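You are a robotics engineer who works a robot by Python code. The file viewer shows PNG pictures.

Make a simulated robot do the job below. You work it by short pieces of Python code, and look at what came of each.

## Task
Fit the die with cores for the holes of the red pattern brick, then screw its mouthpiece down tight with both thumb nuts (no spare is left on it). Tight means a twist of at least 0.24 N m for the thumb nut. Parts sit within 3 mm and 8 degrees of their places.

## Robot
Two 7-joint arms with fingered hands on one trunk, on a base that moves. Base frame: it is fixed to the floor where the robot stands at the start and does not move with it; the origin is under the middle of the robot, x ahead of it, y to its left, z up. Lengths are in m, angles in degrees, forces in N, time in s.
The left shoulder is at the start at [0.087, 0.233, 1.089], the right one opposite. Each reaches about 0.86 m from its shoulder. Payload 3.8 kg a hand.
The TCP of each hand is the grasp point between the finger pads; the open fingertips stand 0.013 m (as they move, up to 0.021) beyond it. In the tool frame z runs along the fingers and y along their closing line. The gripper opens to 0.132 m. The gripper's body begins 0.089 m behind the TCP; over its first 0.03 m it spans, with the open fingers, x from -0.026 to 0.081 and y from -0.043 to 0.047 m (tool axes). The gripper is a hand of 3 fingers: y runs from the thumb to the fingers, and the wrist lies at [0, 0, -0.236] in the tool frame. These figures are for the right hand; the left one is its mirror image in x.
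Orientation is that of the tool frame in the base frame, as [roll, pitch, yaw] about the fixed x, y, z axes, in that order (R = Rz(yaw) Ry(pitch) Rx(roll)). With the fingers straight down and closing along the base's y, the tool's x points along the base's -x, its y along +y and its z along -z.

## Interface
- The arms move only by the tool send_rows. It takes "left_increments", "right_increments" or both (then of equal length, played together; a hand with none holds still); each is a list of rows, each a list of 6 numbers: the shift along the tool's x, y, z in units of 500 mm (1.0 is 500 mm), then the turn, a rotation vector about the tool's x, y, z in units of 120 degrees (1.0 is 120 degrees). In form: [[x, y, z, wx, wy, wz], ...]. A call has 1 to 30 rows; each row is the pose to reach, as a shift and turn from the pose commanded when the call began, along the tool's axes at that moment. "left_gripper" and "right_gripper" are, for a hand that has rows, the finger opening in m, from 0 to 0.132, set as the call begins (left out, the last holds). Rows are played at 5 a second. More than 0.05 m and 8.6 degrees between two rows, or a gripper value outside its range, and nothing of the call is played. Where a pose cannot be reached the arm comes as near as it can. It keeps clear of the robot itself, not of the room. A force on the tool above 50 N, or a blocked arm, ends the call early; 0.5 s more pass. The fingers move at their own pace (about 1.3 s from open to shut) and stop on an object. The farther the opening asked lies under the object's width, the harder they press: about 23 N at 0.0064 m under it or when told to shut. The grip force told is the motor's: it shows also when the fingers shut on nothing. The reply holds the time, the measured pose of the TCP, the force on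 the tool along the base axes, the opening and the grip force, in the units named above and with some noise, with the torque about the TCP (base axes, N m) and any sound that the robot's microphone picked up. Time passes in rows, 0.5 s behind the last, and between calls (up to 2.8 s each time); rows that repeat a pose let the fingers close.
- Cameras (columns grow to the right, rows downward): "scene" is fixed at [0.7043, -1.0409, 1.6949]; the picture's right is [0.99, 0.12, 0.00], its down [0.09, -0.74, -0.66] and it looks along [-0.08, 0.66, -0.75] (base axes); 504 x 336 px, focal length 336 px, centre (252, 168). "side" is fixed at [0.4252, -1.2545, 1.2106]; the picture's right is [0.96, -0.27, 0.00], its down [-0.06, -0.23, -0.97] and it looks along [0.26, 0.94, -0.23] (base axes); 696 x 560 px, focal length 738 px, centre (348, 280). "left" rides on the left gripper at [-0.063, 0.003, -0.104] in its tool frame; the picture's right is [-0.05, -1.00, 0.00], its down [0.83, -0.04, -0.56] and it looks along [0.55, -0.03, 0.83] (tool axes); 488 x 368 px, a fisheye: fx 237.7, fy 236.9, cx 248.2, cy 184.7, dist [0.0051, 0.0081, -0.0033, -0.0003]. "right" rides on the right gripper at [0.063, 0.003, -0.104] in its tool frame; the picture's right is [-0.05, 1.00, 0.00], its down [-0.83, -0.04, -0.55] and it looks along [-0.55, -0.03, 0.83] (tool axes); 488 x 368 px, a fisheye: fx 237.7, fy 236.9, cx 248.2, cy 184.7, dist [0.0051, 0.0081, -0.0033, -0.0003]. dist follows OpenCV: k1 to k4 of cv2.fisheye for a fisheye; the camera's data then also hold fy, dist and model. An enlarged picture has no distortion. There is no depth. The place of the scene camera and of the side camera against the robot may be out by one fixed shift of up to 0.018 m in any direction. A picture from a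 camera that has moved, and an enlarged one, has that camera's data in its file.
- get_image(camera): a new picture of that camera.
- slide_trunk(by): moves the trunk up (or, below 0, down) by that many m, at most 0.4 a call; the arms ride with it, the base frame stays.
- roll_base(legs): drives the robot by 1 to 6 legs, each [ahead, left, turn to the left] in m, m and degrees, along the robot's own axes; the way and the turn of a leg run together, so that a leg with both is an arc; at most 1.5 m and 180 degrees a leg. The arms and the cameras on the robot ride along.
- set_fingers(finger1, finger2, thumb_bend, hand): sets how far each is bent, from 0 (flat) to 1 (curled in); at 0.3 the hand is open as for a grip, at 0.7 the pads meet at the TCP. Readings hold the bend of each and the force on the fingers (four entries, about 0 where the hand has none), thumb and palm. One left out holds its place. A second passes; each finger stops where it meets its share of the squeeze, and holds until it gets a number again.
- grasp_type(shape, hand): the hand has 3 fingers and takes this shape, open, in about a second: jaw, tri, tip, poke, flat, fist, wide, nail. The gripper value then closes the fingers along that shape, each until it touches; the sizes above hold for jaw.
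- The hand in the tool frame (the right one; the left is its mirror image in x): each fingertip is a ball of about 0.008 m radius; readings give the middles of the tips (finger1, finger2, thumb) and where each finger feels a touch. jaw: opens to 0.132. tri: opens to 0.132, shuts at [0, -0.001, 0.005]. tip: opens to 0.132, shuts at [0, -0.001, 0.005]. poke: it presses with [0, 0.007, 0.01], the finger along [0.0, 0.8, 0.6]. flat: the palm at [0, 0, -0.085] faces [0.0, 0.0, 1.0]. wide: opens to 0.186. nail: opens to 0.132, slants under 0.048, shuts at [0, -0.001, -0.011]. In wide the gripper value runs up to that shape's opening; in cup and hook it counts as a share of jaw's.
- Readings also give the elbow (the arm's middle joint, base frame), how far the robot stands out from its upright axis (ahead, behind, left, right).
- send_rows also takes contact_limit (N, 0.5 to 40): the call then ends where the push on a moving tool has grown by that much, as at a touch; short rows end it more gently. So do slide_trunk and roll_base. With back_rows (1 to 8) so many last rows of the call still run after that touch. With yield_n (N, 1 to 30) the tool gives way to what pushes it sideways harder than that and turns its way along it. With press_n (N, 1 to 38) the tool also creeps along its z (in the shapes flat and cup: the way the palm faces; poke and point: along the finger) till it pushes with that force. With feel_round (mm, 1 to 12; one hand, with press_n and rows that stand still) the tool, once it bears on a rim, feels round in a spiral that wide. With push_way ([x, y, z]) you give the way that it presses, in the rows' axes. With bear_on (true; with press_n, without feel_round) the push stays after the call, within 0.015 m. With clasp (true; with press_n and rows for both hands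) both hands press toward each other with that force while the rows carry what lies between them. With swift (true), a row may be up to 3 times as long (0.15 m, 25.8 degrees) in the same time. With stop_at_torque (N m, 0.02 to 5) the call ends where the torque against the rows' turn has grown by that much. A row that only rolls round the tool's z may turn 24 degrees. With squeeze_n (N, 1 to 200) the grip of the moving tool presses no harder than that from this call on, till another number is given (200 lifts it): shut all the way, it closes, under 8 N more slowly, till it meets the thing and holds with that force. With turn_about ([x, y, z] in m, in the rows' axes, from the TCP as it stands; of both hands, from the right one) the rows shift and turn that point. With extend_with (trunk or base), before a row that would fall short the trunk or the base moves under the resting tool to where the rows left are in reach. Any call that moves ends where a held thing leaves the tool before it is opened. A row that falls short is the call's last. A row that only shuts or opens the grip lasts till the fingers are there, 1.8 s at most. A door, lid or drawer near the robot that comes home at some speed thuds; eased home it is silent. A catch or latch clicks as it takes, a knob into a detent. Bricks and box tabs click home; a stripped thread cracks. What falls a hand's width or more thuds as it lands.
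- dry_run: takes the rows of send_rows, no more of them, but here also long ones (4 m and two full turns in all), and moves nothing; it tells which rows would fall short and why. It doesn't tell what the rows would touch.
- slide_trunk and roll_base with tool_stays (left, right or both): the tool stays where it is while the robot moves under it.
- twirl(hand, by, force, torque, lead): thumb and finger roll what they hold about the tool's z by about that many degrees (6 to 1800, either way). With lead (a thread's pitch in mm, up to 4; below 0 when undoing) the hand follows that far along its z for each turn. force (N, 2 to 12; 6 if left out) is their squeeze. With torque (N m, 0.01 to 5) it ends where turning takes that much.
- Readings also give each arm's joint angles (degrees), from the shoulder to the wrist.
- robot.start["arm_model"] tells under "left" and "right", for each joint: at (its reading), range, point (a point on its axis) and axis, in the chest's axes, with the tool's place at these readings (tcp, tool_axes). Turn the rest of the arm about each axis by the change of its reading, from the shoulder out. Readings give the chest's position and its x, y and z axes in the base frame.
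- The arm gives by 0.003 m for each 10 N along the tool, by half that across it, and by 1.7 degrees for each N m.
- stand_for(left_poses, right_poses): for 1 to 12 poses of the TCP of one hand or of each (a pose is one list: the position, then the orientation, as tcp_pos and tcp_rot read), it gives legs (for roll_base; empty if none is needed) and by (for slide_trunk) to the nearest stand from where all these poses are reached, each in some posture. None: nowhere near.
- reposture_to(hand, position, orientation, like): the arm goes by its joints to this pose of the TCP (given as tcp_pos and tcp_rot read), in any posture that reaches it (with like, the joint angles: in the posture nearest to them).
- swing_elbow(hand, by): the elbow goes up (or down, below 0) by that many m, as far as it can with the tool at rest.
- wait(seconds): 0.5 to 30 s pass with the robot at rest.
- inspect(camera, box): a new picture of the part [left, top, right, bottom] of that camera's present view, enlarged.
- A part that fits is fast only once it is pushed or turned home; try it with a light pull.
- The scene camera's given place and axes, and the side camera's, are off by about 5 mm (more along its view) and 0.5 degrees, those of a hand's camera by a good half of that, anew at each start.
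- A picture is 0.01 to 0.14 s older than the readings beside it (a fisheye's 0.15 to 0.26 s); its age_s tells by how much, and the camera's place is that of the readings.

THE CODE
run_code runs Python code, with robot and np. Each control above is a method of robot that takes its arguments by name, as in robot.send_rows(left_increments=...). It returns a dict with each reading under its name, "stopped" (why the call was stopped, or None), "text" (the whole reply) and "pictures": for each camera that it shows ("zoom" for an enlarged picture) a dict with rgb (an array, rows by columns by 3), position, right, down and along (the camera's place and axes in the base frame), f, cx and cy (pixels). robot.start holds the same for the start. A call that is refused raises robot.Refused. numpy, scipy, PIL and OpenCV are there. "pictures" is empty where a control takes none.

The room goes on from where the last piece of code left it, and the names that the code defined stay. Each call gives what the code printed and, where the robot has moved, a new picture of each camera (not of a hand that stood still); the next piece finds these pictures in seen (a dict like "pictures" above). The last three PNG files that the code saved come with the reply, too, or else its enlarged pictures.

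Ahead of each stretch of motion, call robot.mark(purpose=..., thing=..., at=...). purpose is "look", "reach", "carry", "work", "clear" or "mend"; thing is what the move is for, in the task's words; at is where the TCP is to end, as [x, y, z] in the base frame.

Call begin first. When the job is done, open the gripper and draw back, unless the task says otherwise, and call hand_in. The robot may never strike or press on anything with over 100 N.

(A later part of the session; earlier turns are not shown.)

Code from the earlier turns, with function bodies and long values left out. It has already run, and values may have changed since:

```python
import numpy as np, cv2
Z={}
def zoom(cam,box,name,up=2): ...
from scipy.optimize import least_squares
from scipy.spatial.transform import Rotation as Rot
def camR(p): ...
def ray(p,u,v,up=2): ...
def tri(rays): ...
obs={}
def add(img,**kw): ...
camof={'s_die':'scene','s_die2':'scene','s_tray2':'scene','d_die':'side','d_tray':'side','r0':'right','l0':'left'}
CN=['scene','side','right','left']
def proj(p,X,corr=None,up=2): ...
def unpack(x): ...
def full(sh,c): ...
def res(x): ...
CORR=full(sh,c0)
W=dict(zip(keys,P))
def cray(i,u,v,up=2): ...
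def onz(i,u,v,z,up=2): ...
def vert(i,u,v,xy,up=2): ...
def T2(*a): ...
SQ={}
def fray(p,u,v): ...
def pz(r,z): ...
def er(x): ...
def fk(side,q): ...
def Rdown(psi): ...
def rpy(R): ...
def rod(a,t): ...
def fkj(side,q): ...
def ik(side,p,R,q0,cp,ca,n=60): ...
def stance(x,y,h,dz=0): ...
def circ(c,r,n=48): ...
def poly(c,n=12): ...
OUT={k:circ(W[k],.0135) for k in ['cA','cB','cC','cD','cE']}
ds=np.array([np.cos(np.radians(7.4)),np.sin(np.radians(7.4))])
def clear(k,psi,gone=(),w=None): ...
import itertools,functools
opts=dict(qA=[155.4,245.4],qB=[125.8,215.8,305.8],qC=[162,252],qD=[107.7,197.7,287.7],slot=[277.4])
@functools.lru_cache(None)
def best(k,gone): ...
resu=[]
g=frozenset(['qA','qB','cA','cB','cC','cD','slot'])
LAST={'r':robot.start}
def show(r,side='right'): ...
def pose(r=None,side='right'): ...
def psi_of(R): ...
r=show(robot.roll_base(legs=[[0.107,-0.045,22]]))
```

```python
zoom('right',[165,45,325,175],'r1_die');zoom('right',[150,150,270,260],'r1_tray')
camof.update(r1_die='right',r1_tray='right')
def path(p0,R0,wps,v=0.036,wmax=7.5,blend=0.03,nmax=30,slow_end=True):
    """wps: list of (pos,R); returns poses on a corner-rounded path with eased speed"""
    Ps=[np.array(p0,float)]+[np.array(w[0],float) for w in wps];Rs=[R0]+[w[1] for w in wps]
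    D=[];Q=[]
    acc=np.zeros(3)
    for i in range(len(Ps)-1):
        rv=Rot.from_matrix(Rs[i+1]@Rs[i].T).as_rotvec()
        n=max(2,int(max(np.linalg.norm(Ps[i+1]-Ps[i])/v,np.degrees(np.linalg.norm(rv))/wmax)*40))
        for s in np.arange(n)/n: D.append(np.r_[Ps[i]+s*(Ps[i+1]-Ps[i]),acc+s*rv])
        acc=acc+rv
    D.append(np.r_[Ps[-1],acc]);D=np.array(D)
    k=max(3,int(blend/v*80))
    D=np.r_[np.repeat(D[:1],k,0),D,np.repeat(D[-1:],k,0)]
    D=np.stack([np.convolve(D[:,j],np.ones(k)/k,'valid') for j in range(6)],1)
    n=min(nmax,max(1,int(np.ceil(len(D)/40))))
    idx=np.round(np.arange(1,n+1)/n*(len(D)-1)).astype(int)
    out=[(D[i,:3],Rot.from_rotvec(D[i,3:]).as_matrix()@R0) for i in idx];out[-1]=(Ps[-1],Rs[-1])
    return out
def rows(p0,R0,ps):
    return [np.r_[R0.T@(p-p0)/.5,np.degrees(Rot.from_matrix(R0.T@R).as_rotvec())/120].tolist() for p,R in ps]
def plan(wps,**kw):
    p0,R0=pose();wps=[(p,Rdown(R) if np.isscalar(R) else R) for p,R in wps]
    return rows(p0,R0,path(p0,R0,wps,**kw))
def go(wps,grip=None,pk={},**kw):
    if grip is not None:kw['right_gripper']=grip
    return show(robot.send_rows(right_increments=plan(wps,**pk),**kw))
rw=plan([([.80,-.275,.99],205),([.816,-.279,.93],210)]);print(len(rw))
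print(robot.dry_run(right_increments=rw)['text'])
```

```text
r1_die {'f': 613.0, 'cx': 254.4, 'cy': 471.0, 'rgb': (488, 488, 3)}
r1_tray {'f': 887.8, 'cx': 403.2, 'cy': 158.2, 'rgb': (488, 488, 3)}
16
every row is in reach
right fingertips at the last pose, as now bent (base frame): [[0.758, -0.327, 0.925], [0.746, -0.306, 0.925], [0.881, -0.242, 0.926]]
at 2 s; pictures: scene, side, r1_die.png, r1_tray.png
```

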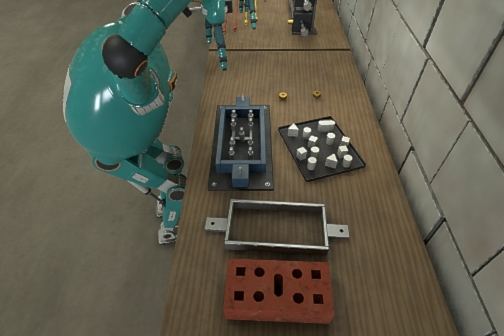

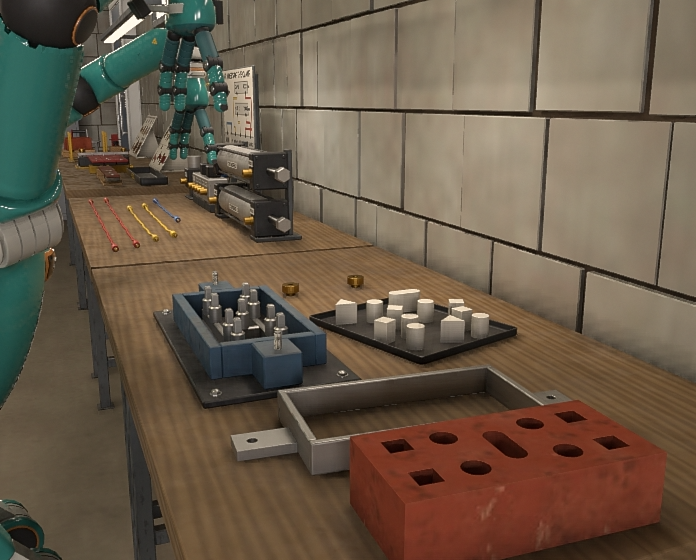

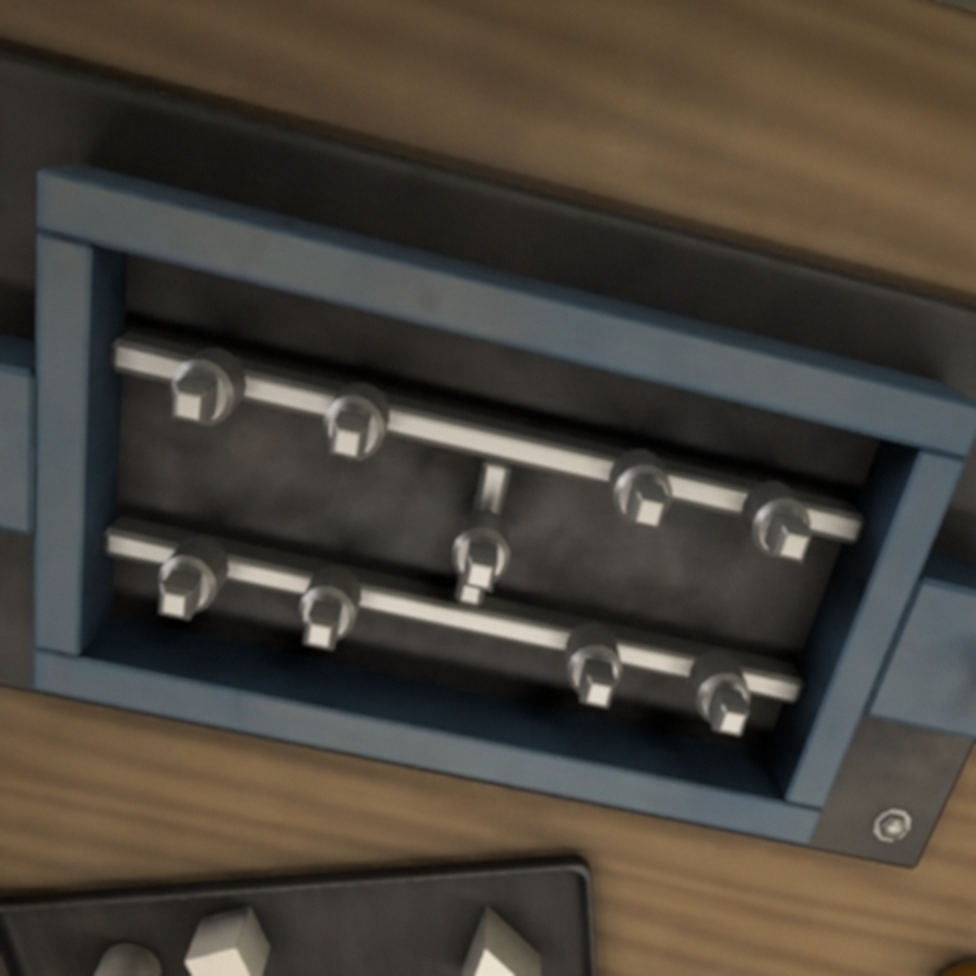

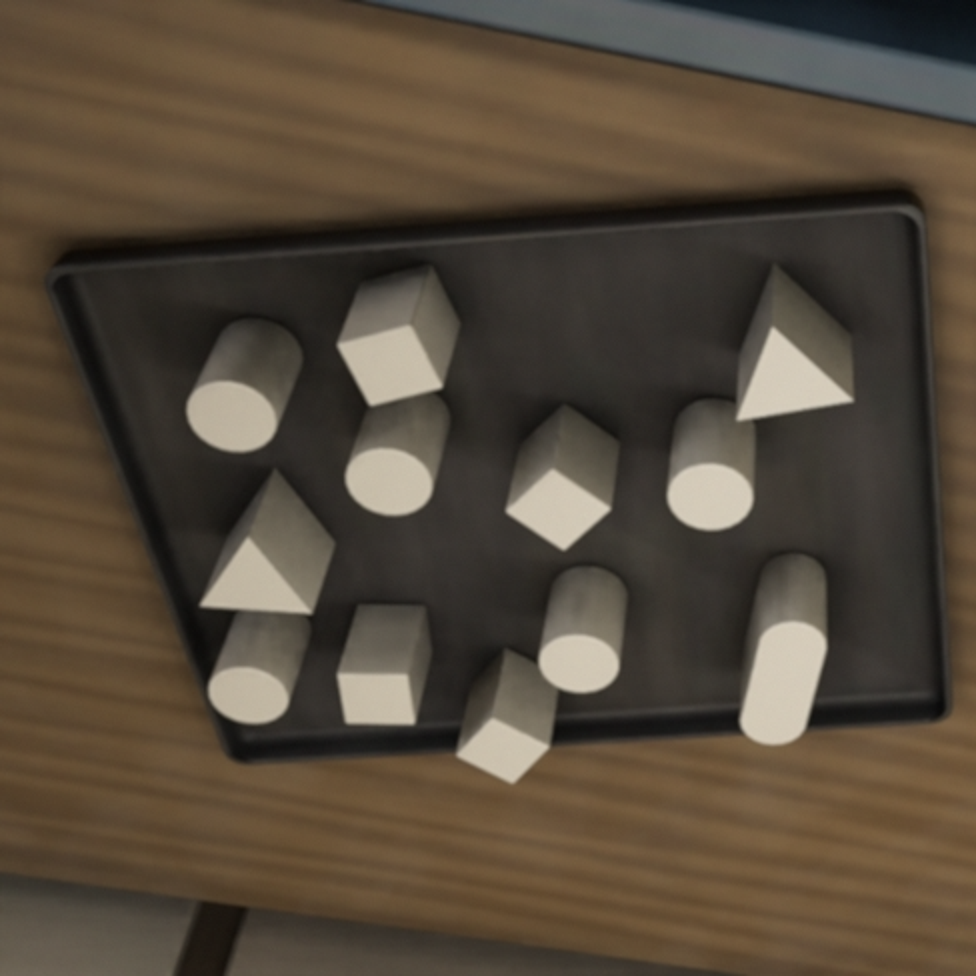

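```python
add('r1_die',L4=(189,406),L3=(347,443),L2=(649,511),L1=(793,545),R4=(174,603),R3=(320,635),R2=(599,693),R1=(731,721),C=(479,575))
add('r1_tray',cD=(231,415),cC=(389,481),cA=(710,496),cB=(579,663),cE=(249,694),qB=(391,365),qA=(559,509),qD=(377,698),qC=(503,750),slot=(783,683),tA0=(853,401),tA1=(773,326),tA2=(737,421))
for i in ('r1_die','r1_tray'):
    print([(k,np.round(proj(Z[i],W[k],CORR['right'])-o[i],1).tolist()) for k,o in obs.items() if i in o])
robot.mark(purpose='reach',thing='round core',at=[0.816,-0.279,0.875])
r=go([([.80,-.275,.99],205),([.816,-.279,.925],210)],grip=0.04)
```

```text
[('L1', [-1.3, -6.2]), ('L2', [-2.1, -5.4]), ('L3', [-0.3, -6.0]), ('L4', [-1.4, -4.9]), ('R1', [-0.9, -6.0]), ('R2', [-2.8, -5.4]), ('R3', [-2.4, -6.6]), ('R4', [-0.7, -4.0]), ('C', [-1.9, -6.1])]
[('cA', [0.6, -6.9]), ('cB', [1.5, -6.5]), ('cC', [2.0, -6.5]), ('cD', [2.8, -5.6]), ('cE', [1.8, -4.2]), ('qA', [0.9, -5.8]), ('qB', [1.8, -6.0]), ('qC', [0.8, -5.4]), ('qD', [2.4, -4.8]), ('slot', [0.5, -5.4]), ('tA0', [0.5, -9.2]), ('tA1', [-0.8, -7.4]), ('tA2', [2.6, -7.5])]
t 5.6 stop: None | pos [0.8151, -0.2778, 0.9239] rot [180.0, 0.3, -60.2] F [0.4, -0.3, 0.7] T [-0.03, 0.04, 0.02] w 0.0395 gf 0.0
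   tips [[0.0129, 0.0279, 0.0054], [-0.0125, 0.028, 0.0042], [-0.0003, -0.0285, 0.0038]] ff [0.0, 0.0, 0.0, 0.0, 0.1, 0.0] q [-35.0, 142.2, 34.5, 56.3, -42.3, 76.7, -15.2] base [0.1156, -0.0211, 22.0] chest [0.1496, -0.0083, 1.0746]
    ["right joints allow a turn about the tool's z of: [190.0, -160.0]"]
at 6 s; pictures: scene, right, side
```

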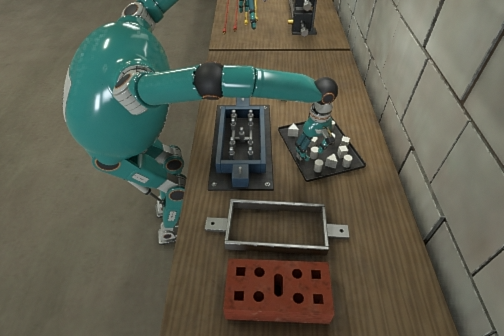

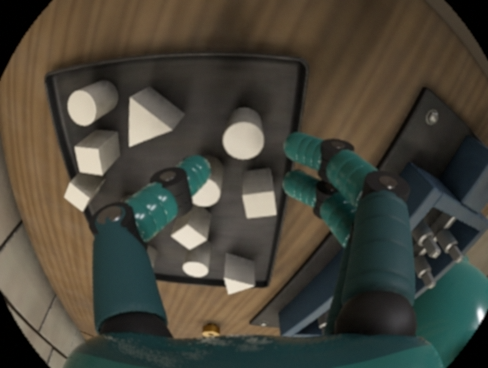

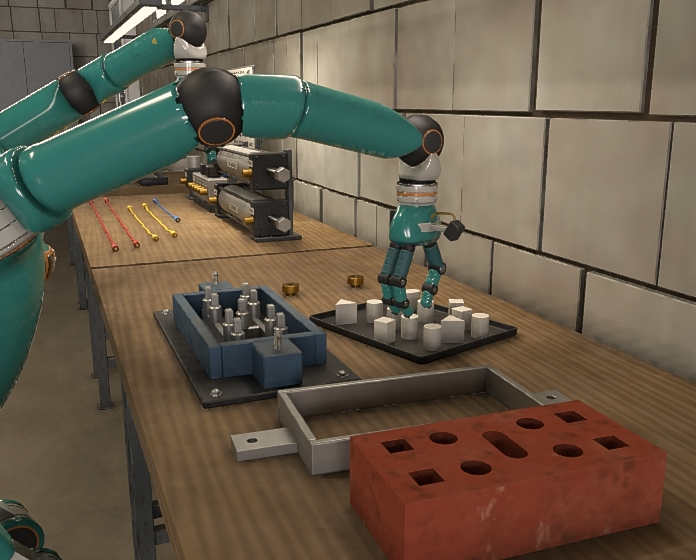

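```python
zoom('right',[60,60,320,300],'r2');zoom('side',[355,235,475,355],'d2');zoom('scene',[276,116,360,172],'s2')
camof.update(r2='right',d2='side',s2='scene');POSE={'r2':LAST['r']}
```

```text
r2 {'f': 327.1, 'cx': 375.2, 'cy': 255.5, 'rgb': (488, 488, 3)}
d2 {'f': 3443.8, 'cx': 35.3, 'cy': 210.0, 'rgb': (560, 696, 3)}
s2 {'f': 2014.3, 'cx': -144.0, 'cy': 312.0, 'rgb': (336, 504, 3)}
at 6 s; pictures: r2.png, d2.png, s2.png
```

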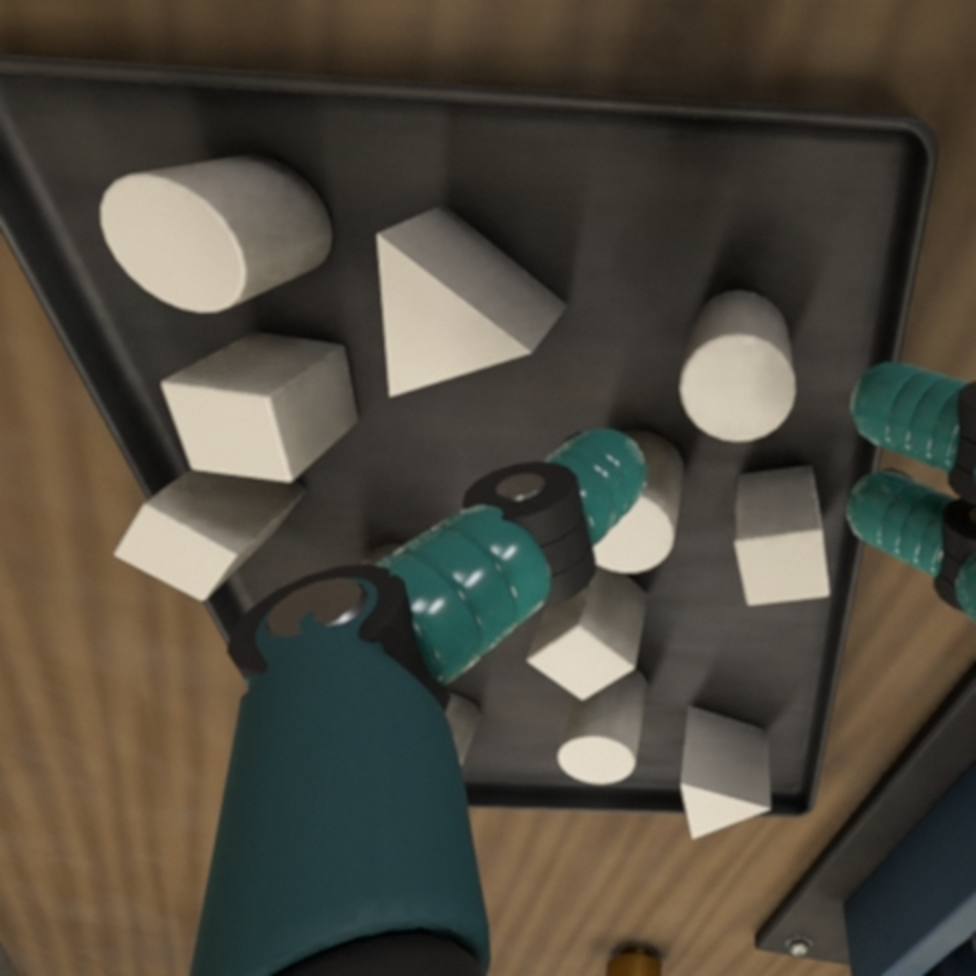

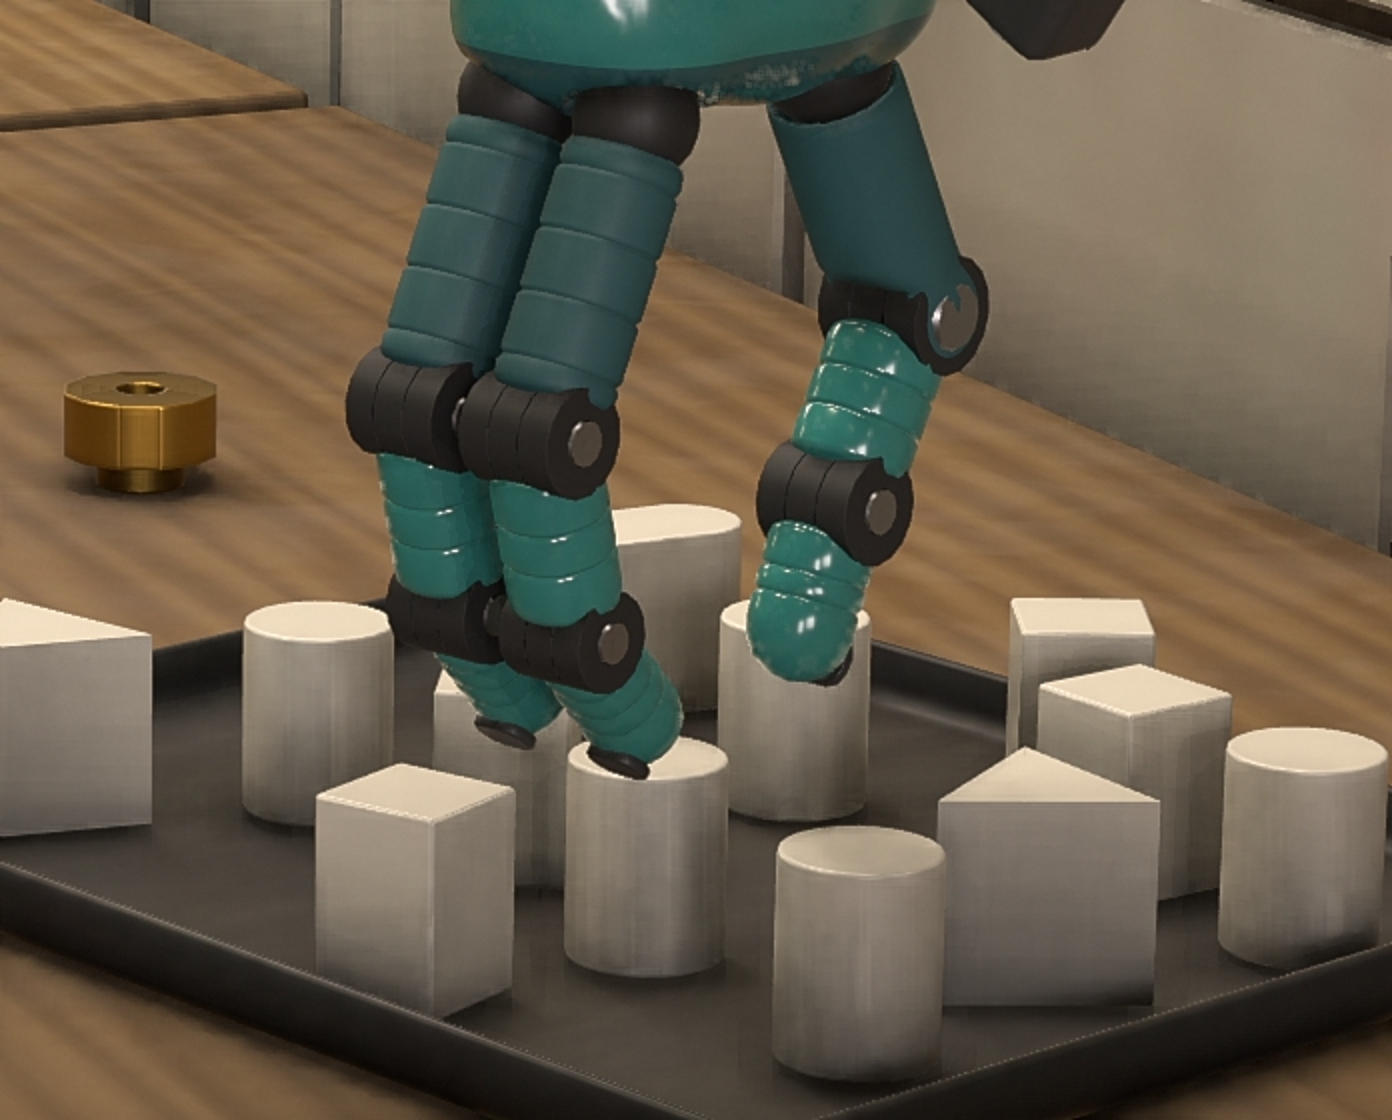

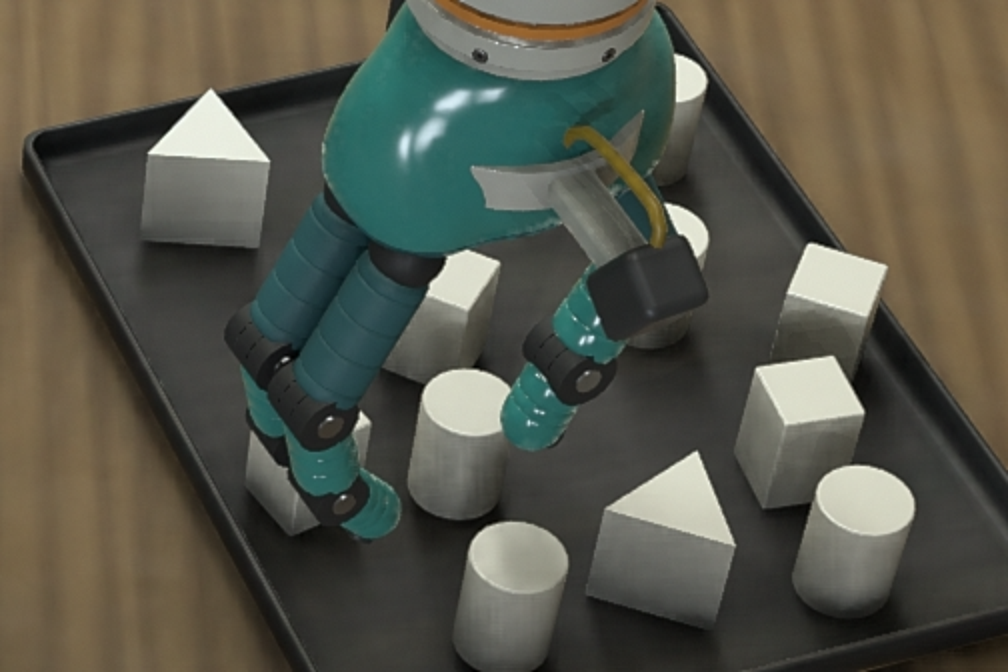

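```python
def qc(*c):
    a,b,c_,d=[np.r_[p,1.] for p in c];x=np.cross(np.cross(a,c_),np.cross(b,d));return tuple(x[:2]/x[2])
add('r2',cD=(738,388),cE=(175,242),cA=(597,760),qB=qc((737,540),(821,532),(829,596),(748,605)),qD=qc((162,384),(272,397),(292,481),(191,468)),qA=qc((582,622),(635,667),(583,700),(527,659)),tA0=(694,838),tA1=(770,806),tA2=(681,789),tB0=(390,397),tB1=(532,352),tB2=(377,236),TD=(521,487))
add('s_tray2',tB0=(649,475),tB1=(556,534),tB2=(688,568));add('d_tray',tB0=(919,561),tB1=(860,597),tB2=(1010,597));add('r1_tray',tB0=(313,613),tB1=(252,538),tB2=(200,607))
add('d2',TD=(880,511),FD=(614,643),FP=(584,444));add('s2',TD=(590,380),FD=(343,504),FP=(330,427))
STN={'r0':0,'l0':0};VIEW={'r1_die':'r1','r1_tray':'r1'}
ZG=[['L1','L2','L3','L4','R1','R2','R3','R4','C'],['cA','cB','cC','cD','cE','qA','qB','qC','qD','slot','tA0','tA1','tA2','tB0','tB1','tB2'],['SF','SN']]
def BA(verbose=True,show_keys=None):
    global W,CORR,VC
    keys=[k for k,o in obs.items() if len(o)>1]
    X0=np.array([W[k] if k in W else tri([cray(i,*uv) for i,uv in obs[k].items()])[0] for k in keys])
    imgs=sorted({i for k in keys for i in obs[k]})
    views=sorted({VIEW.get(i,i) for i in imgs if camof[i] in('right','left')})
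    nst=max(STN.get(i,1) for i in imgs)+1
    io={i:([j for j,k in enumerate(keys) if i in obs[k]],np.array([obs[k][i] for k in keys if i in obs[k]],float)) for i in imgs}
    idx={k:i for i,k in enumerate(keys)};RC={i:camR(Z[i]) for i in imgs}
    n0=27;n1=n0+6*len(views);n2=n1+3*nst
    def parts(x):
        sh=x[:3];c0={n:x[3+6*i:9+6*i] for i,n in enumerate(CN)};return sh,c0,x[n0:n1].reshape(-1,6),x[n1:n2].reshape(-1,3),x[n2:].reshape(-1,3)
    def corr(i,c,vw,st):
        k=c[camof[i]].copy()
        if camof[i] in('right','left'):
            k+=vw[views.index(VIEW.get(i,i))];s=st[STN.get(i,1)];o=np.array(Z[i]['position'])-[.1,0,0]
            k[:3]+=RC[i].T@np.array([s[0]-s[2]*o[1],s[1]+s[2]*o[0],0]);k[3:]+=RC[i].T@np.array([0,0,s[2]])
        return k
    def res(x):
        sh,c0,vw,st,P=parts(x);c=full(sh,c0);r=[]
        for i,(j,uv) in io.items(): r.append((proj(Z[i],P[j],corr(i,c,vw,st))-uv).ravel()/1.3)
        r.append(sh/.009)
        for n in CN:
            s=1 if n in('scene','side') else .55
            r+=[c0[n][:3]/(np.array([.003,.003,.005])*s),c0[n][3:]/np.radians(.35*s)]
        r.append((vw/np.array([.0004]*3+[np.radians(.08)]*3)).ravel())
        sg=np.tile([.002,.002,np.radians(.2)],(nst,1));sg[CUR]*=.01;r.append((st/sg).ravel())
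        for grp in ZG:
            z=np.array([P[idx[k],2] for k in grp if k in idx]);r.append((z-z.mean())/.0002)
        return np.concatenate(r)
    s=least_squares(res,np.r_[np.zeros(n2),X0.ravel()],x_scale=1e-3,loss='soft_l1',f_scale=2)
    sh,c0,vw,st,P=parts(s.x);CORR=full(sh,c0);W.update(zip(keys,P));VC={i:corr(i,CORR,vw,st) for i in imgs}
    sd=np.sqrt(np.diag(np.linalg.inv(s.jac.T@s.jac)))
    print('cost',s.cost,len(s.fun),'shift',sh,'stances',st*[1e3,1e3,57.3])
    for n in CN: print(n,c0[n][:3]*1000,np.degrees(c0[n][3:]))
    print({v:np.round(np.r_[w[:3]*1e3,np.degrees(w[3:])],2).tolist() for v,w in zip(views,vw)})
    for k,X,e in zip(keys,P,sd[n2:].reshape(-1,3)):
        if show_keys is None or k in show_keys: print(k,X,np.round(e*1000,1),'maxres',round(max(np.abs(proj(Z[i],X,VC[i])-uv).max() for i,uv in obs[k].items()),1))
CUR=1
BA()
p,R=pose()
for k in('TD','FD','FP'):print(k,R.T@(W[k]-p))
for t in LAST['r']['right_fingertips']:print([np.round(proj(Z[i],p+R@np.array(t),VC[i])).tolist() for i in('r2','d2','s2')])
```

```text
cost 58.766353320082686 362 shift [ 0.0078 -0.0052 -0.0024] stances [[ 2.3903  1.9223 -0.1007]
 [-0.0002 -0.0001  0.    ]]
scene [0.0256 0.1781 1.899 ] [ 0.2285 -0.0391  0.4364]
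side [ 1.0285 -0.2078 -1.9408] [-0.0646  0.1841 -0.0449]
right [ 0.0106 -0.6733  0.1569] [0.132  0.234  0.0062]
left [ 2.2915  0.399  -0.9069] [-0.0094 -0.1141 -0.0126]
{'l0': [0.11, 0.02, -0.02, -0.0, -0.02, -0.0], 'r0': [0.19, 0.19, -0.14, 0.0, 0.03, 0.03], 'r1': [-0.11, -0.17, -0.08, 0.02, -0.02, -0.04], 'r2': [-0.08, -0.06, 0.23, -0.0, 0.02, 0.01]}
L1 [ 0.5313 -0.0972  0.9211] [0.7 0.7 1.7] maxres 1.0
L2 [ 0.5367 -0.1449  0.9211] [0.6 0.7 1.7] maxres 1.2
L3 [ 0.5474 -0.2397  0.9211] [0.7 0.7 1.7] maxres 1.4
L4 [ 0.553  -0.2875  0.9211] [0.7 0.8 1.7] maxres 1.6
R1 [ 0.5927 -0.0907  0.9213] [0.6 0.7 1.7] maxres 1.6
R2 [ 0.5983 -0.1381  0.9213] [0.6 0.7 1.7] maxres 1.3
R3 [ 0.6088 -0.2332  0.9214] [0.6 0.7 1.7] maxres 1.8
R4 [ 0.6144 -0.2808  0.9213] [0.7 0.7 1.7] maxres 1.0
C [ 0.5729 -0.1893  0.9212] [0.6 0.7 1.7] maxres 0.4
SF [ 0.5523 -0.0048  0.924 ] [0.7 0.9 1.8] maxres 1.3
SN [ 0.5937 -0.3722  0.9241] [0.8 0.9 1.8] maxres 0.8
N1 [0.7032 0.0893 0.8683] [0.9 2.4 1.9] maxres 0.5
N2 [0.8403 0.1144 0.8693] [1.2 2.5 2. ] maxres 0.2
cA [ 0.8006 -0.1326  0.8855] [0.7 0.7 1.8] maxres 1.0
cB [ 0.8835 -0.1528  0.8855] [0.9 0.8 1.8] maxres 0.3
cC [ 0.827  -0.2287  0.8855] [0.8 0.8 1.8] maxres 1.1
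cD [ 0.8178 -0.279   0.8854] [0.8 0.8 1.8] maxres 2.3
cE [ 0.9347 -0.2554  0.8855] [1.  0.9 1.8] maxres 2.4
qA [ 0.8211 -0.176   0.8855] [0.8 0.8 1.8] maxres 1.0
qB [ 0.7835 -0.2371  0.8854] [0.7 0.7 1.8] maxres 1.6
qC [ 0.9329 -0.1671  0.8855] [1.  0.9 1.8] maxres 0.6
qD [ 0.9222 -0.2133  0.8855] [1.  0.9 1.8] maxres 1.2
slot [ 0.8707 -0.0851  0.8855] [0.9 0.8 1.8] maxres 1.0
tA0 [ 0.7508 -0.103   0.8854] [0.7 0.7 1.8] maxres 1.9
tA1 [ 0.7334 -0.1344  0.8855] [0.6 0.7 1.8] maxres 2.6
tA2 [ 0.7695 -0.1333  0.8856] [0.7 0.7 1.8] maxres 5.6
tB0 [ 0.8898 -0.2409  0.8855] [0.9 0.9 1.8] maxres 1.3
tB1 [ 0.8636 -0.2659  0.8854] [0.9 0.9 1.8] maxres 1.9
tB2 [ 0.8984 -0.2758  0.8856] [0.9 0.9 1.8] maxres 2.8
TD [ 0.8516 -0.267   0.9353] [0.8 0.9 1.8] maxres 1.2
FD [ 0.7881 -0.316   0.9311] [0.8 1.1 1.8] maxres 0.8
FP [ 0.781  -0.3206  0.9637] [0.8 1.1 1.7] maxres 0.1
TD [ 0.0086 -0.037  -0.0115]
FD [ 0.0197  0.0424 -0.0073]
FP [ 0.02    0.0508 -0.0399]
[[900.0, 401.0], [638.0, 696.0], [374.0, 504.0]]
[[892.0, 521.0], [513.0, 657.0], [327.0, 437.0]]
[[599.0, 483.0], [800.0, 602.0], [535.0, 406.0]]
at 6 s; pictures: none, as the robot has not moved
```

```python
def ydir(psi):return Rdown(psi)[:,1]
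def hold(n=3,**kw):return show(robot.send_rows(right_increments=[[0]*6]*n,**kw))
tgt=np.r_[W['cD'][:2],.882]-.0015*ydir(210)
robot.mark(purpose='reach',thing='round core',at=tgt.tolist())
r=go([(tgt+[0,0,.02],210),(tgt,210)],grip=0.035,pk=dict(v=.014,blend=.006))
if not r['stopped']:
    r=hold(1,right_gripper=0.0,squeeze_n=10)
zoom('right',[170,70,330,230],'r3');zoom('side',[375,270,469,364],'d3');camof.update(r3='right',d3='side');POSE['r3']=r
```

```text
t 6.7 stop: None | pos [0.8203, -0.2789, 0.8832] rot [179.9, -0.2, -59.7] F [0.2, -0.5, -0.3] T [0.0, 0.0, 0.01] w 0.0352 gf 0.0
   tips [[0.0116, 0.0256, 0.0048], [-0.0117, 0.0257, 0.0048], [-0.0001, -0.0273, 0.0043]] ff [0.0, 0.0, 0.0, 0.1, 0.1, 0.0] q [-40.7, 143.6, 34.7, 55.9, -40.7, 71.7, -16.6] base [0.1157, -0.0211, 22.0] chest [0.1499, -0.0082, 1.0746]
    ["right joints allow a turn about the tool's z of: [190.0, -160.0]"]
t 8.4 stop: None | pos [0.8201, -0.2792, 0.8835] rot [179.9, -0.2, -59.7] F [0.1, -0.1, -0.9] T [0.01, -0.03, -0.03] w 0.0 gf 7.9
   tips [[0.0121, 0.0051, 0.0053], [-0.0119, 0.0055, 0.0047], [-0.0001, -0.0073, 0.0042]] ff [0.0, 0.1, 0.0, 0.2, 0.1, 0.0] q [-40.7, 143.5, 34.7, 56.0, -40.8, 71.7, -16.5] base [0.1157, -0.0211, 22.0] chest [0.1498, -0.0082, 1.0746]
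    ["right joints allow a turn about the tool's z of: [190.0, -160.0]"]
r3 {'f': 640.9, 'cx': 237.9, 'cy': 355.0, 'rgb': (488, 488, 3)}
d3 {'f': 4396.4, 'cx': -92.9, 'cy': 59.6, 'rgb': (560, 696, 3)}
at 8 s; pictures: scene, right, side, r3.png, d3.png
```

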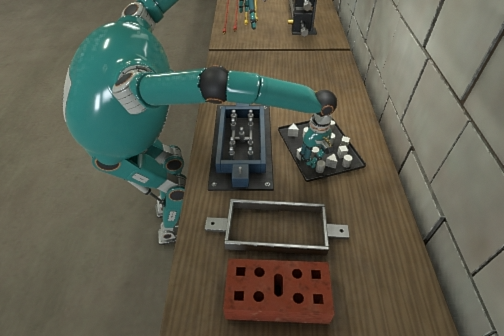

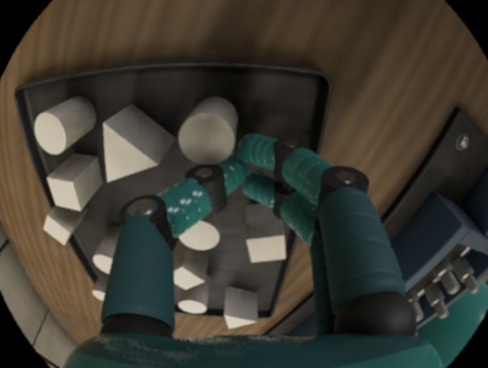

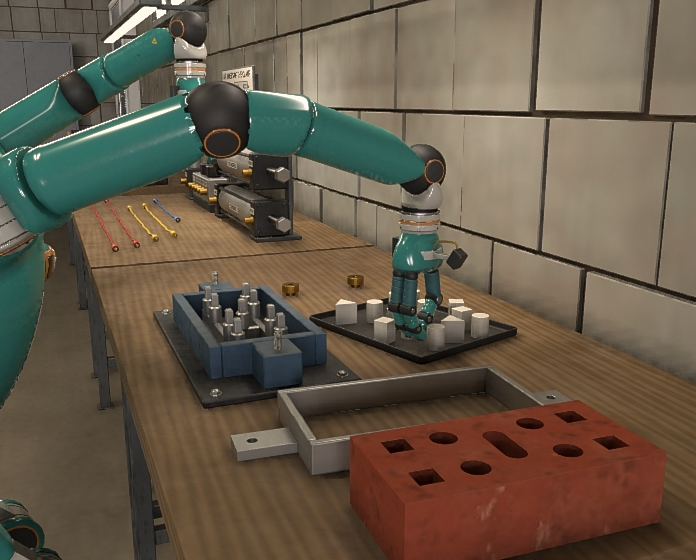

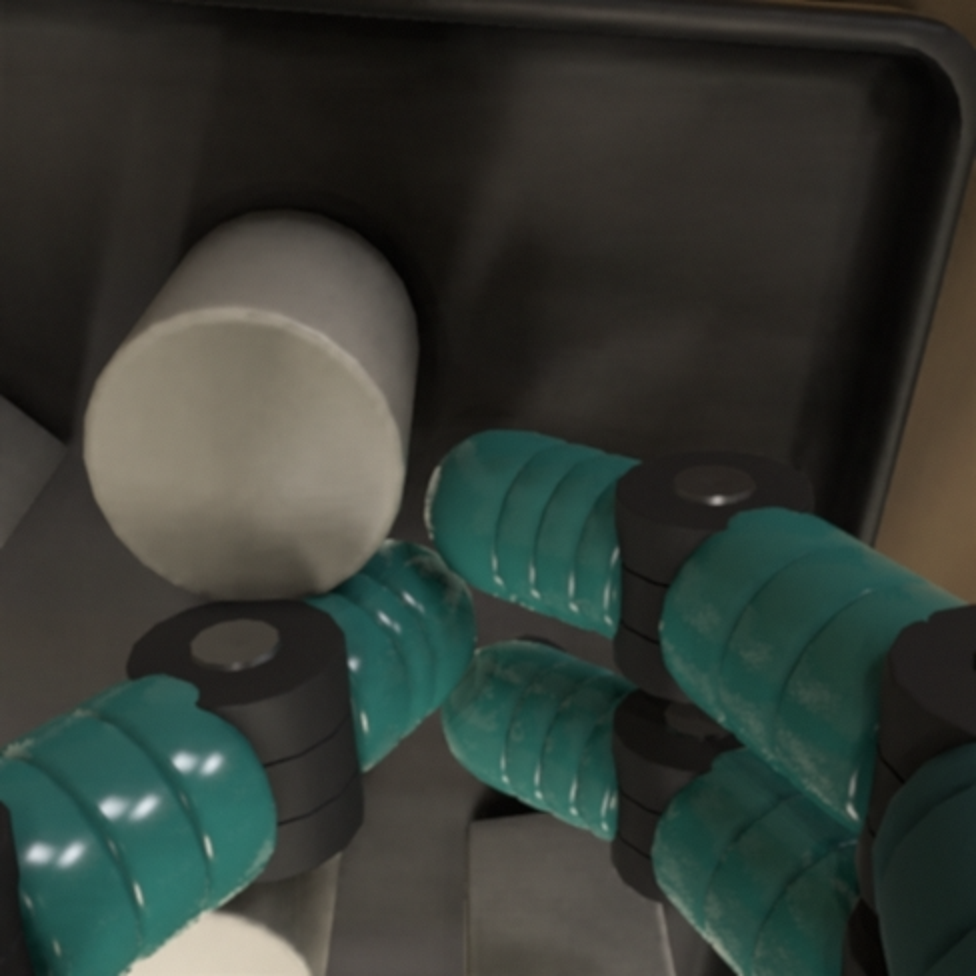

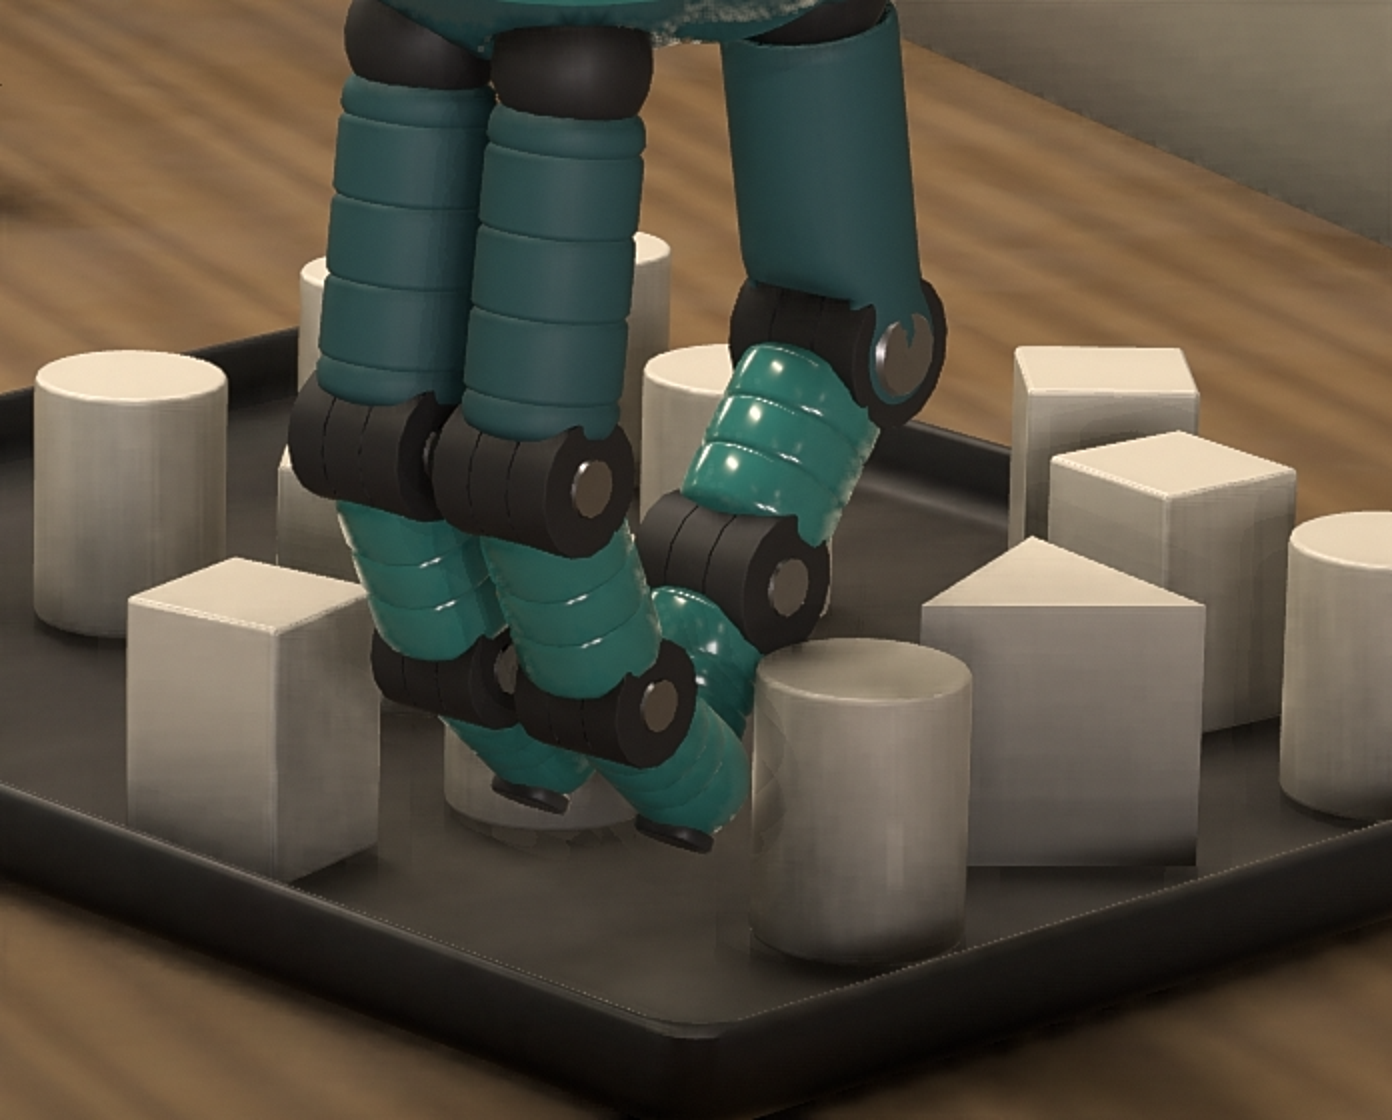

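```python
rr=[robot.get_image(camera='right') for _ in range(3)]
for x in rr:print({k:v for k,v in x.items() if k in('clock','right_tcp_pos','right_tcp_rot')},x['pictures']['right']['position'])
zoom('scene',[276,126,360,182],'s3');camof['s3']='scene'
print(T2(('r3',245,457),('d3',863,670)),onz('r3',245,457,.8855),onz('d3',863,670,.8855))
c=np.array([onz('r3',*q,.8855) for q in [(85,435),(403,470),(240,311),(255,601),(130,335),(365,365),(130,550),(360,565)]]);print(c)
def fitc(c):
    s=least_squares(lambda x:np.linalg.norm(c[:,:2]-x[:2],axis=1)-x[2],np.r_[c[:,:2].mean(0),.0135]);return s.x
print(fitc(c))
```

```text
{} [ 0.8495 -0.3346  0.9868]
{} [ 0.8495 -0.3346  0.9868]
{} [ 0.8495 -0.3346  0.9868]
s3 {'f': 2014.3, 'cx': -144.0, 'cy': 252.0, 'rgb': (336, 504, 3)}
(array([ 0.8467, -0.2893,  0.8851]), array([0.7, 0.7])) [ 0.8473 -0.2899  0.8855] [ 0.8458 -0.2897  0.8855]
[[ 0.8597 -0.2856  0.8855]
 [ 0.8351 -0.2949  0.8855]
 [ 0.8522 -0.301   0.8855]
 [ 0.8415 -0.2776  0.8855]
 [ 0.8592 -0.2952  0.8855]
 [ 0.8417 -0.3016  0.8855]
 [ 0.853  -0.2773  0.8855]
 [ 0.8346 -0.2852  0.8855]]
[ 0.8471 -0.2893  0.0132]
at 8 s; pictures: s3.png
```

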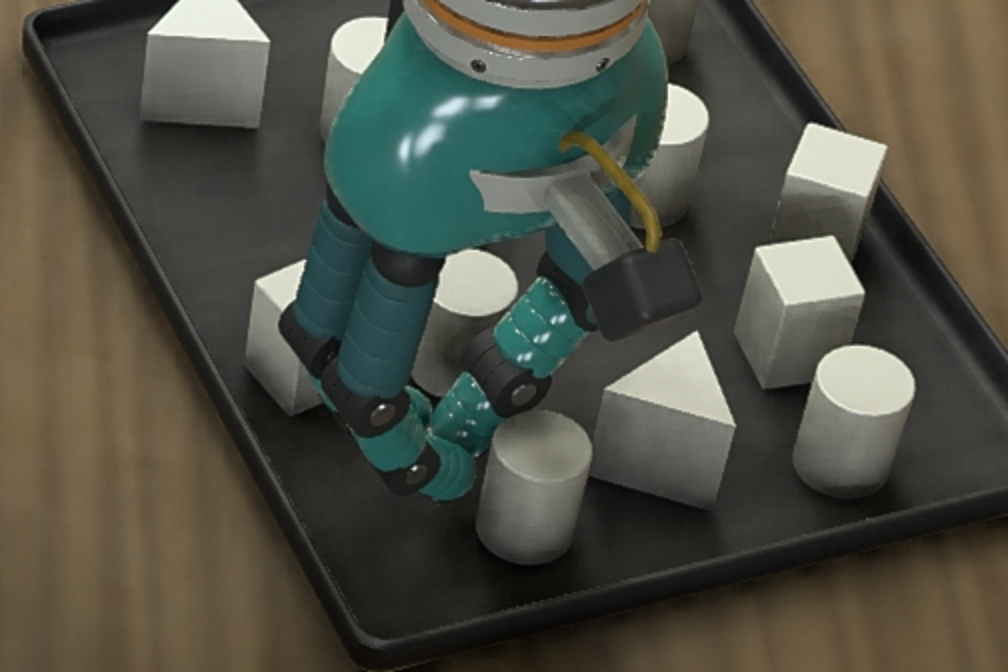

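```python
obs.pop('cD');W['cD']=np.array([.8470,-.2893,.8855])
YAW=dict(qA=65.4,qB=35.8,qC=72,qD=17.7,slot=7.4)
def sqo(c,yaw,h=.0116):
    a=np.radians(yaw+45+90*np.arange(4));return poly(np.array(c[:2])+h*2**.5*np.stack([np.cos(a),np.sin(a)],1))
def sloto(c,yaw):
    ds=np.array([np.cos(np.radians(yaw)),np.sin(np.radians(yaw))]);return np.concatenate([circ(c[:2]+s*ds,.0113) for s in np.linspace(-.0182,.0182,7)])
def mkout():
    O={k:circ(W[k],.0135) for k in ['cA','cB','cC','cD','cE']}
    O.update({k:sqo(W[k],YAW[k]) for k in ['qA','qB','qC','qD']})
    O['tA']=poly([W['tA0'],W['tA1'],W['tA2']]);O['tB']=poly([W['tB0'],W['tB1'],W['tB2']]);O['slot']=sloto(W['slot'],YAW['slot']);return O
OUT=mkout()
def handpts(w):
    y=w/2+.008;P=[]
    for x in(-.012,.012):P+=list(np.linspace([x,y,.005],[x,y+.015,-.0075],5))+list(np.linspace([x,y+.015,-.0075],[x,y+.024,-.04],5))
    P+=list(np.linspace([0,-y-.001,.004],[0,-y-.0105,-.0115],5))+list(np.linspace([0,-y-.0105,-.0115],[0,-y-.021,-.04],5))
    return np.array(P)
def clear(k,psi,gone=(),w=.032,depth=.004,O=None,c=None):
    R=Rdown(psi);c=W[k][:2] if c is None else c[:2];H=handpts(w)
    if k[0]=='c':H=H-[0,.002,0]
    xy=H[:,:2]@R[:2,:2].T+c;dz=np.maximum(-H[:,2]-depth,0)
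    O=np.concatenate([v for n,v in (O or OUT).items() if n!=k and n not in gone])
    return np.hypot(np.linalg.norm(xy[:,None]-O[None],axis=2).min(1),dz).min()-.0092
print([(p,round(clear('cD',p)*1000)) for p in range(60,420,10)])
best.cache_clear()
opts['cD']=list(range(120,330,5))
resu=[]
for perm in itertools.permutations(['qA','qB','cA','cB','cC','cD','slot']):
    b=[best(k,frozenset(perm[:i])) for i,k in enumerate(perm)];resu.append((min(x[0] for x in b)+.2*sum(x[0] for x in b),perm,b))
resu.sort(key=lambda r:-r[0])
for f in ['qB','cD','cB','slot']:print([(k,x[1],round(x[2]*1000)) for k,x in zip(*[r for r in resu if r[1][0]==f][0][1:])])
g=frozenset(['qA','qB','cA','cB','cC','cD','slot','qC']);print([(p,clear('qD',p,g)) for p in(17.7,107.7,197.7,287.7)])
```

```text
[(60, -8), (70, -8), (80, -9), (90, -4), (100, -1), (110, 4), (120, 3), (130, 3), (140, 5), (150, 10), (160, 16), (170, 15), (180, 9), (190, 4), (200, -1), (210, -5), (220, -7), (230, -8), (240, -6), (250, -2), (260, 3), (270, 8), (280, 7), (290, 7), (300, 8), (310, 12), (320, 16), (330, 12), (340, 7), (350, 3), (360, -3), (370, -7), (380, -8), (390, -9), (400, -5), (410, -7)]
[('qB', 125.8, 18), ('cC', 185, 21), ('qA', 245.4, 14), ('cA', 260, 15), ('cB', 215, 15), ('cD', 170, 15), ('slot', 277.4, 39)]
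[('cD', 170, 15), ('qB', 125.8, 18), ('cC', 185, 21), ('qA', 245.4, 14), ('cA', 260, 15), ('cB', 215, 15), ('slot', 277.4, 39)]
[('cB', 245, 14), ('qB', 125.8, 18), ('cC', 185, 21), ('qA', 245.4, 14), ('cA', 260, 15), ('cD', 170, 15), ('slot', 277.4, 39)]
[('slot', 277.4, 8), ('qB', 125.8, 18), ('cC', 185, 21), ('qA', 245.4, 14), ('cA', 260, 15), ('cB', 215, 15), ('cD', 170, 15)]
[(17.7, np.float64(0.0090882246284751)), (107.7, np.float64(-0.008530329828156725)), (197.7, np.float64(-0.0035527659863005424)), (287.7, np.float64(-0.00829119014805375))]
at 8 s; pictures: none, as the robot has not moved
```

```python
CMD=[np.array([.8201,-.2792,.8833]),Rot.from_euler('xyz',[179.9,-.2,-59.7],degrees=True).as_matrix()]
def plan(wps,**kw):
    wps=[(p,Rdown(R) if np.isscalar(R) else R) for p,R in wps]
    ps=path(CMD[0],CMD[1],wps,**kw);return rows(CMD[0],CMD[1],ps),ps
def send(ps,grip=None,**kw):
    if grip is not None:kw['right_gripper']=grip
    r=show(robot.send_rows(right_increments=rows(CMD[0],CMD[1],ps),**kw))
    p,R=pose(r)
    if r['stopped'] or any(k in kw for k in('press_n','yield_n')):CMD[:]=[p,R]
    else:
        CMD[:]=[np.array(ps[-1][0],float),ps[-1][1]]
        print('   err mm',np.round((p-CMD[0])*1000,1),'deg',np.round(np.degrees(Rot.from_matrix(R@CMD[1].T).as_rotvec()),2))
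    return r
def go(wps,grip=None,pk={},**kw):return send(plan(wps,**pk)[1],grip,**kw)
def hold(n=1,grip=None,**kw):return send([tuple(CMD)]*n,grip,**kw)
tgt=np.r_[W['cD'][:2],.8815]-.002*ydir(167)
robot.mark(purpose='mend',thing='round core',at=tgt.tolist())
r=go([(CMD[0]+[0,0,.024],210)],pk=dict(v=.016,blend=.004))
r=go([(tgt+[0,0,.028],167),(tgt,167)],grip=.034,squeeze_n=200,pk=dict(v=.014,blend=.006))
zoom('right',[170,70,330,230],'r4');camof['r4']='right'
```

```text
t 9.3 stop: None | pos [0.8187, -0.2788, 0.9061] rot [180.0, -0.3, -60.3] F [0.3, -0.1, -0.7] T [0.03, 0.01, -0.01] w 0.0 gf 9.8
   tips [[0.0122, 0.0011, 0.004], [-0.012, 0.0015, 0.0046], [0.0001, -0.0047, 0.0027]] ff [0.0, 0.0, 0.0, 0.1, 0.1, 0.0] q [-37.8, 143.3, 34.2, 55.3, -41.1, 74.5, -16.0] base [0.1157, -0.0211, 22.0] chest [0.1497, -0.0082, 1.0746]
    ["right joints allow a turn about the tool's z of: [190.0, -160.0]"]
   err mm [-1.4  0.4 -1.2] deg [-0.26 -0.15 -0.3 ]
t 11.5 stop: None | pos [0.8491, -0.2916, 0.8811] rot [-179.8, 0.3, -102.9] F [0.4, 0.7, 0.1] T [-0.04, -0.02, 0.0] w 0.0345 gf 0.1
   tips [[0.0119, 0.0248, 0.0048], [-0.0121, 0.0253, 0.0044], [0.0004, -0.0266, 0.0042]] ff [0.0, 0.1, 0.0, 0.0, 0.0, 0.0] q [-56.2, 146.2, 54.8, 37.7, -47.9, 79.8, 21.4] base [0.1157, -0.0211, 22.0] chest [0.1497, -0.0083, 1.0746]
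    ["right joints allow a turn about the tool's z of: [150.0, -190.0]"]
   err mm [ 0.2 -1.9 -0.4] deg [ 0.25 -0.26  0.1 ]
r4 {'f': 640.9, 'cx': 237.9, 'cy': 355.0, 'rgb': (488, 488, 3)}
at 12 s; pictures: scene, right, side, r4.png
```

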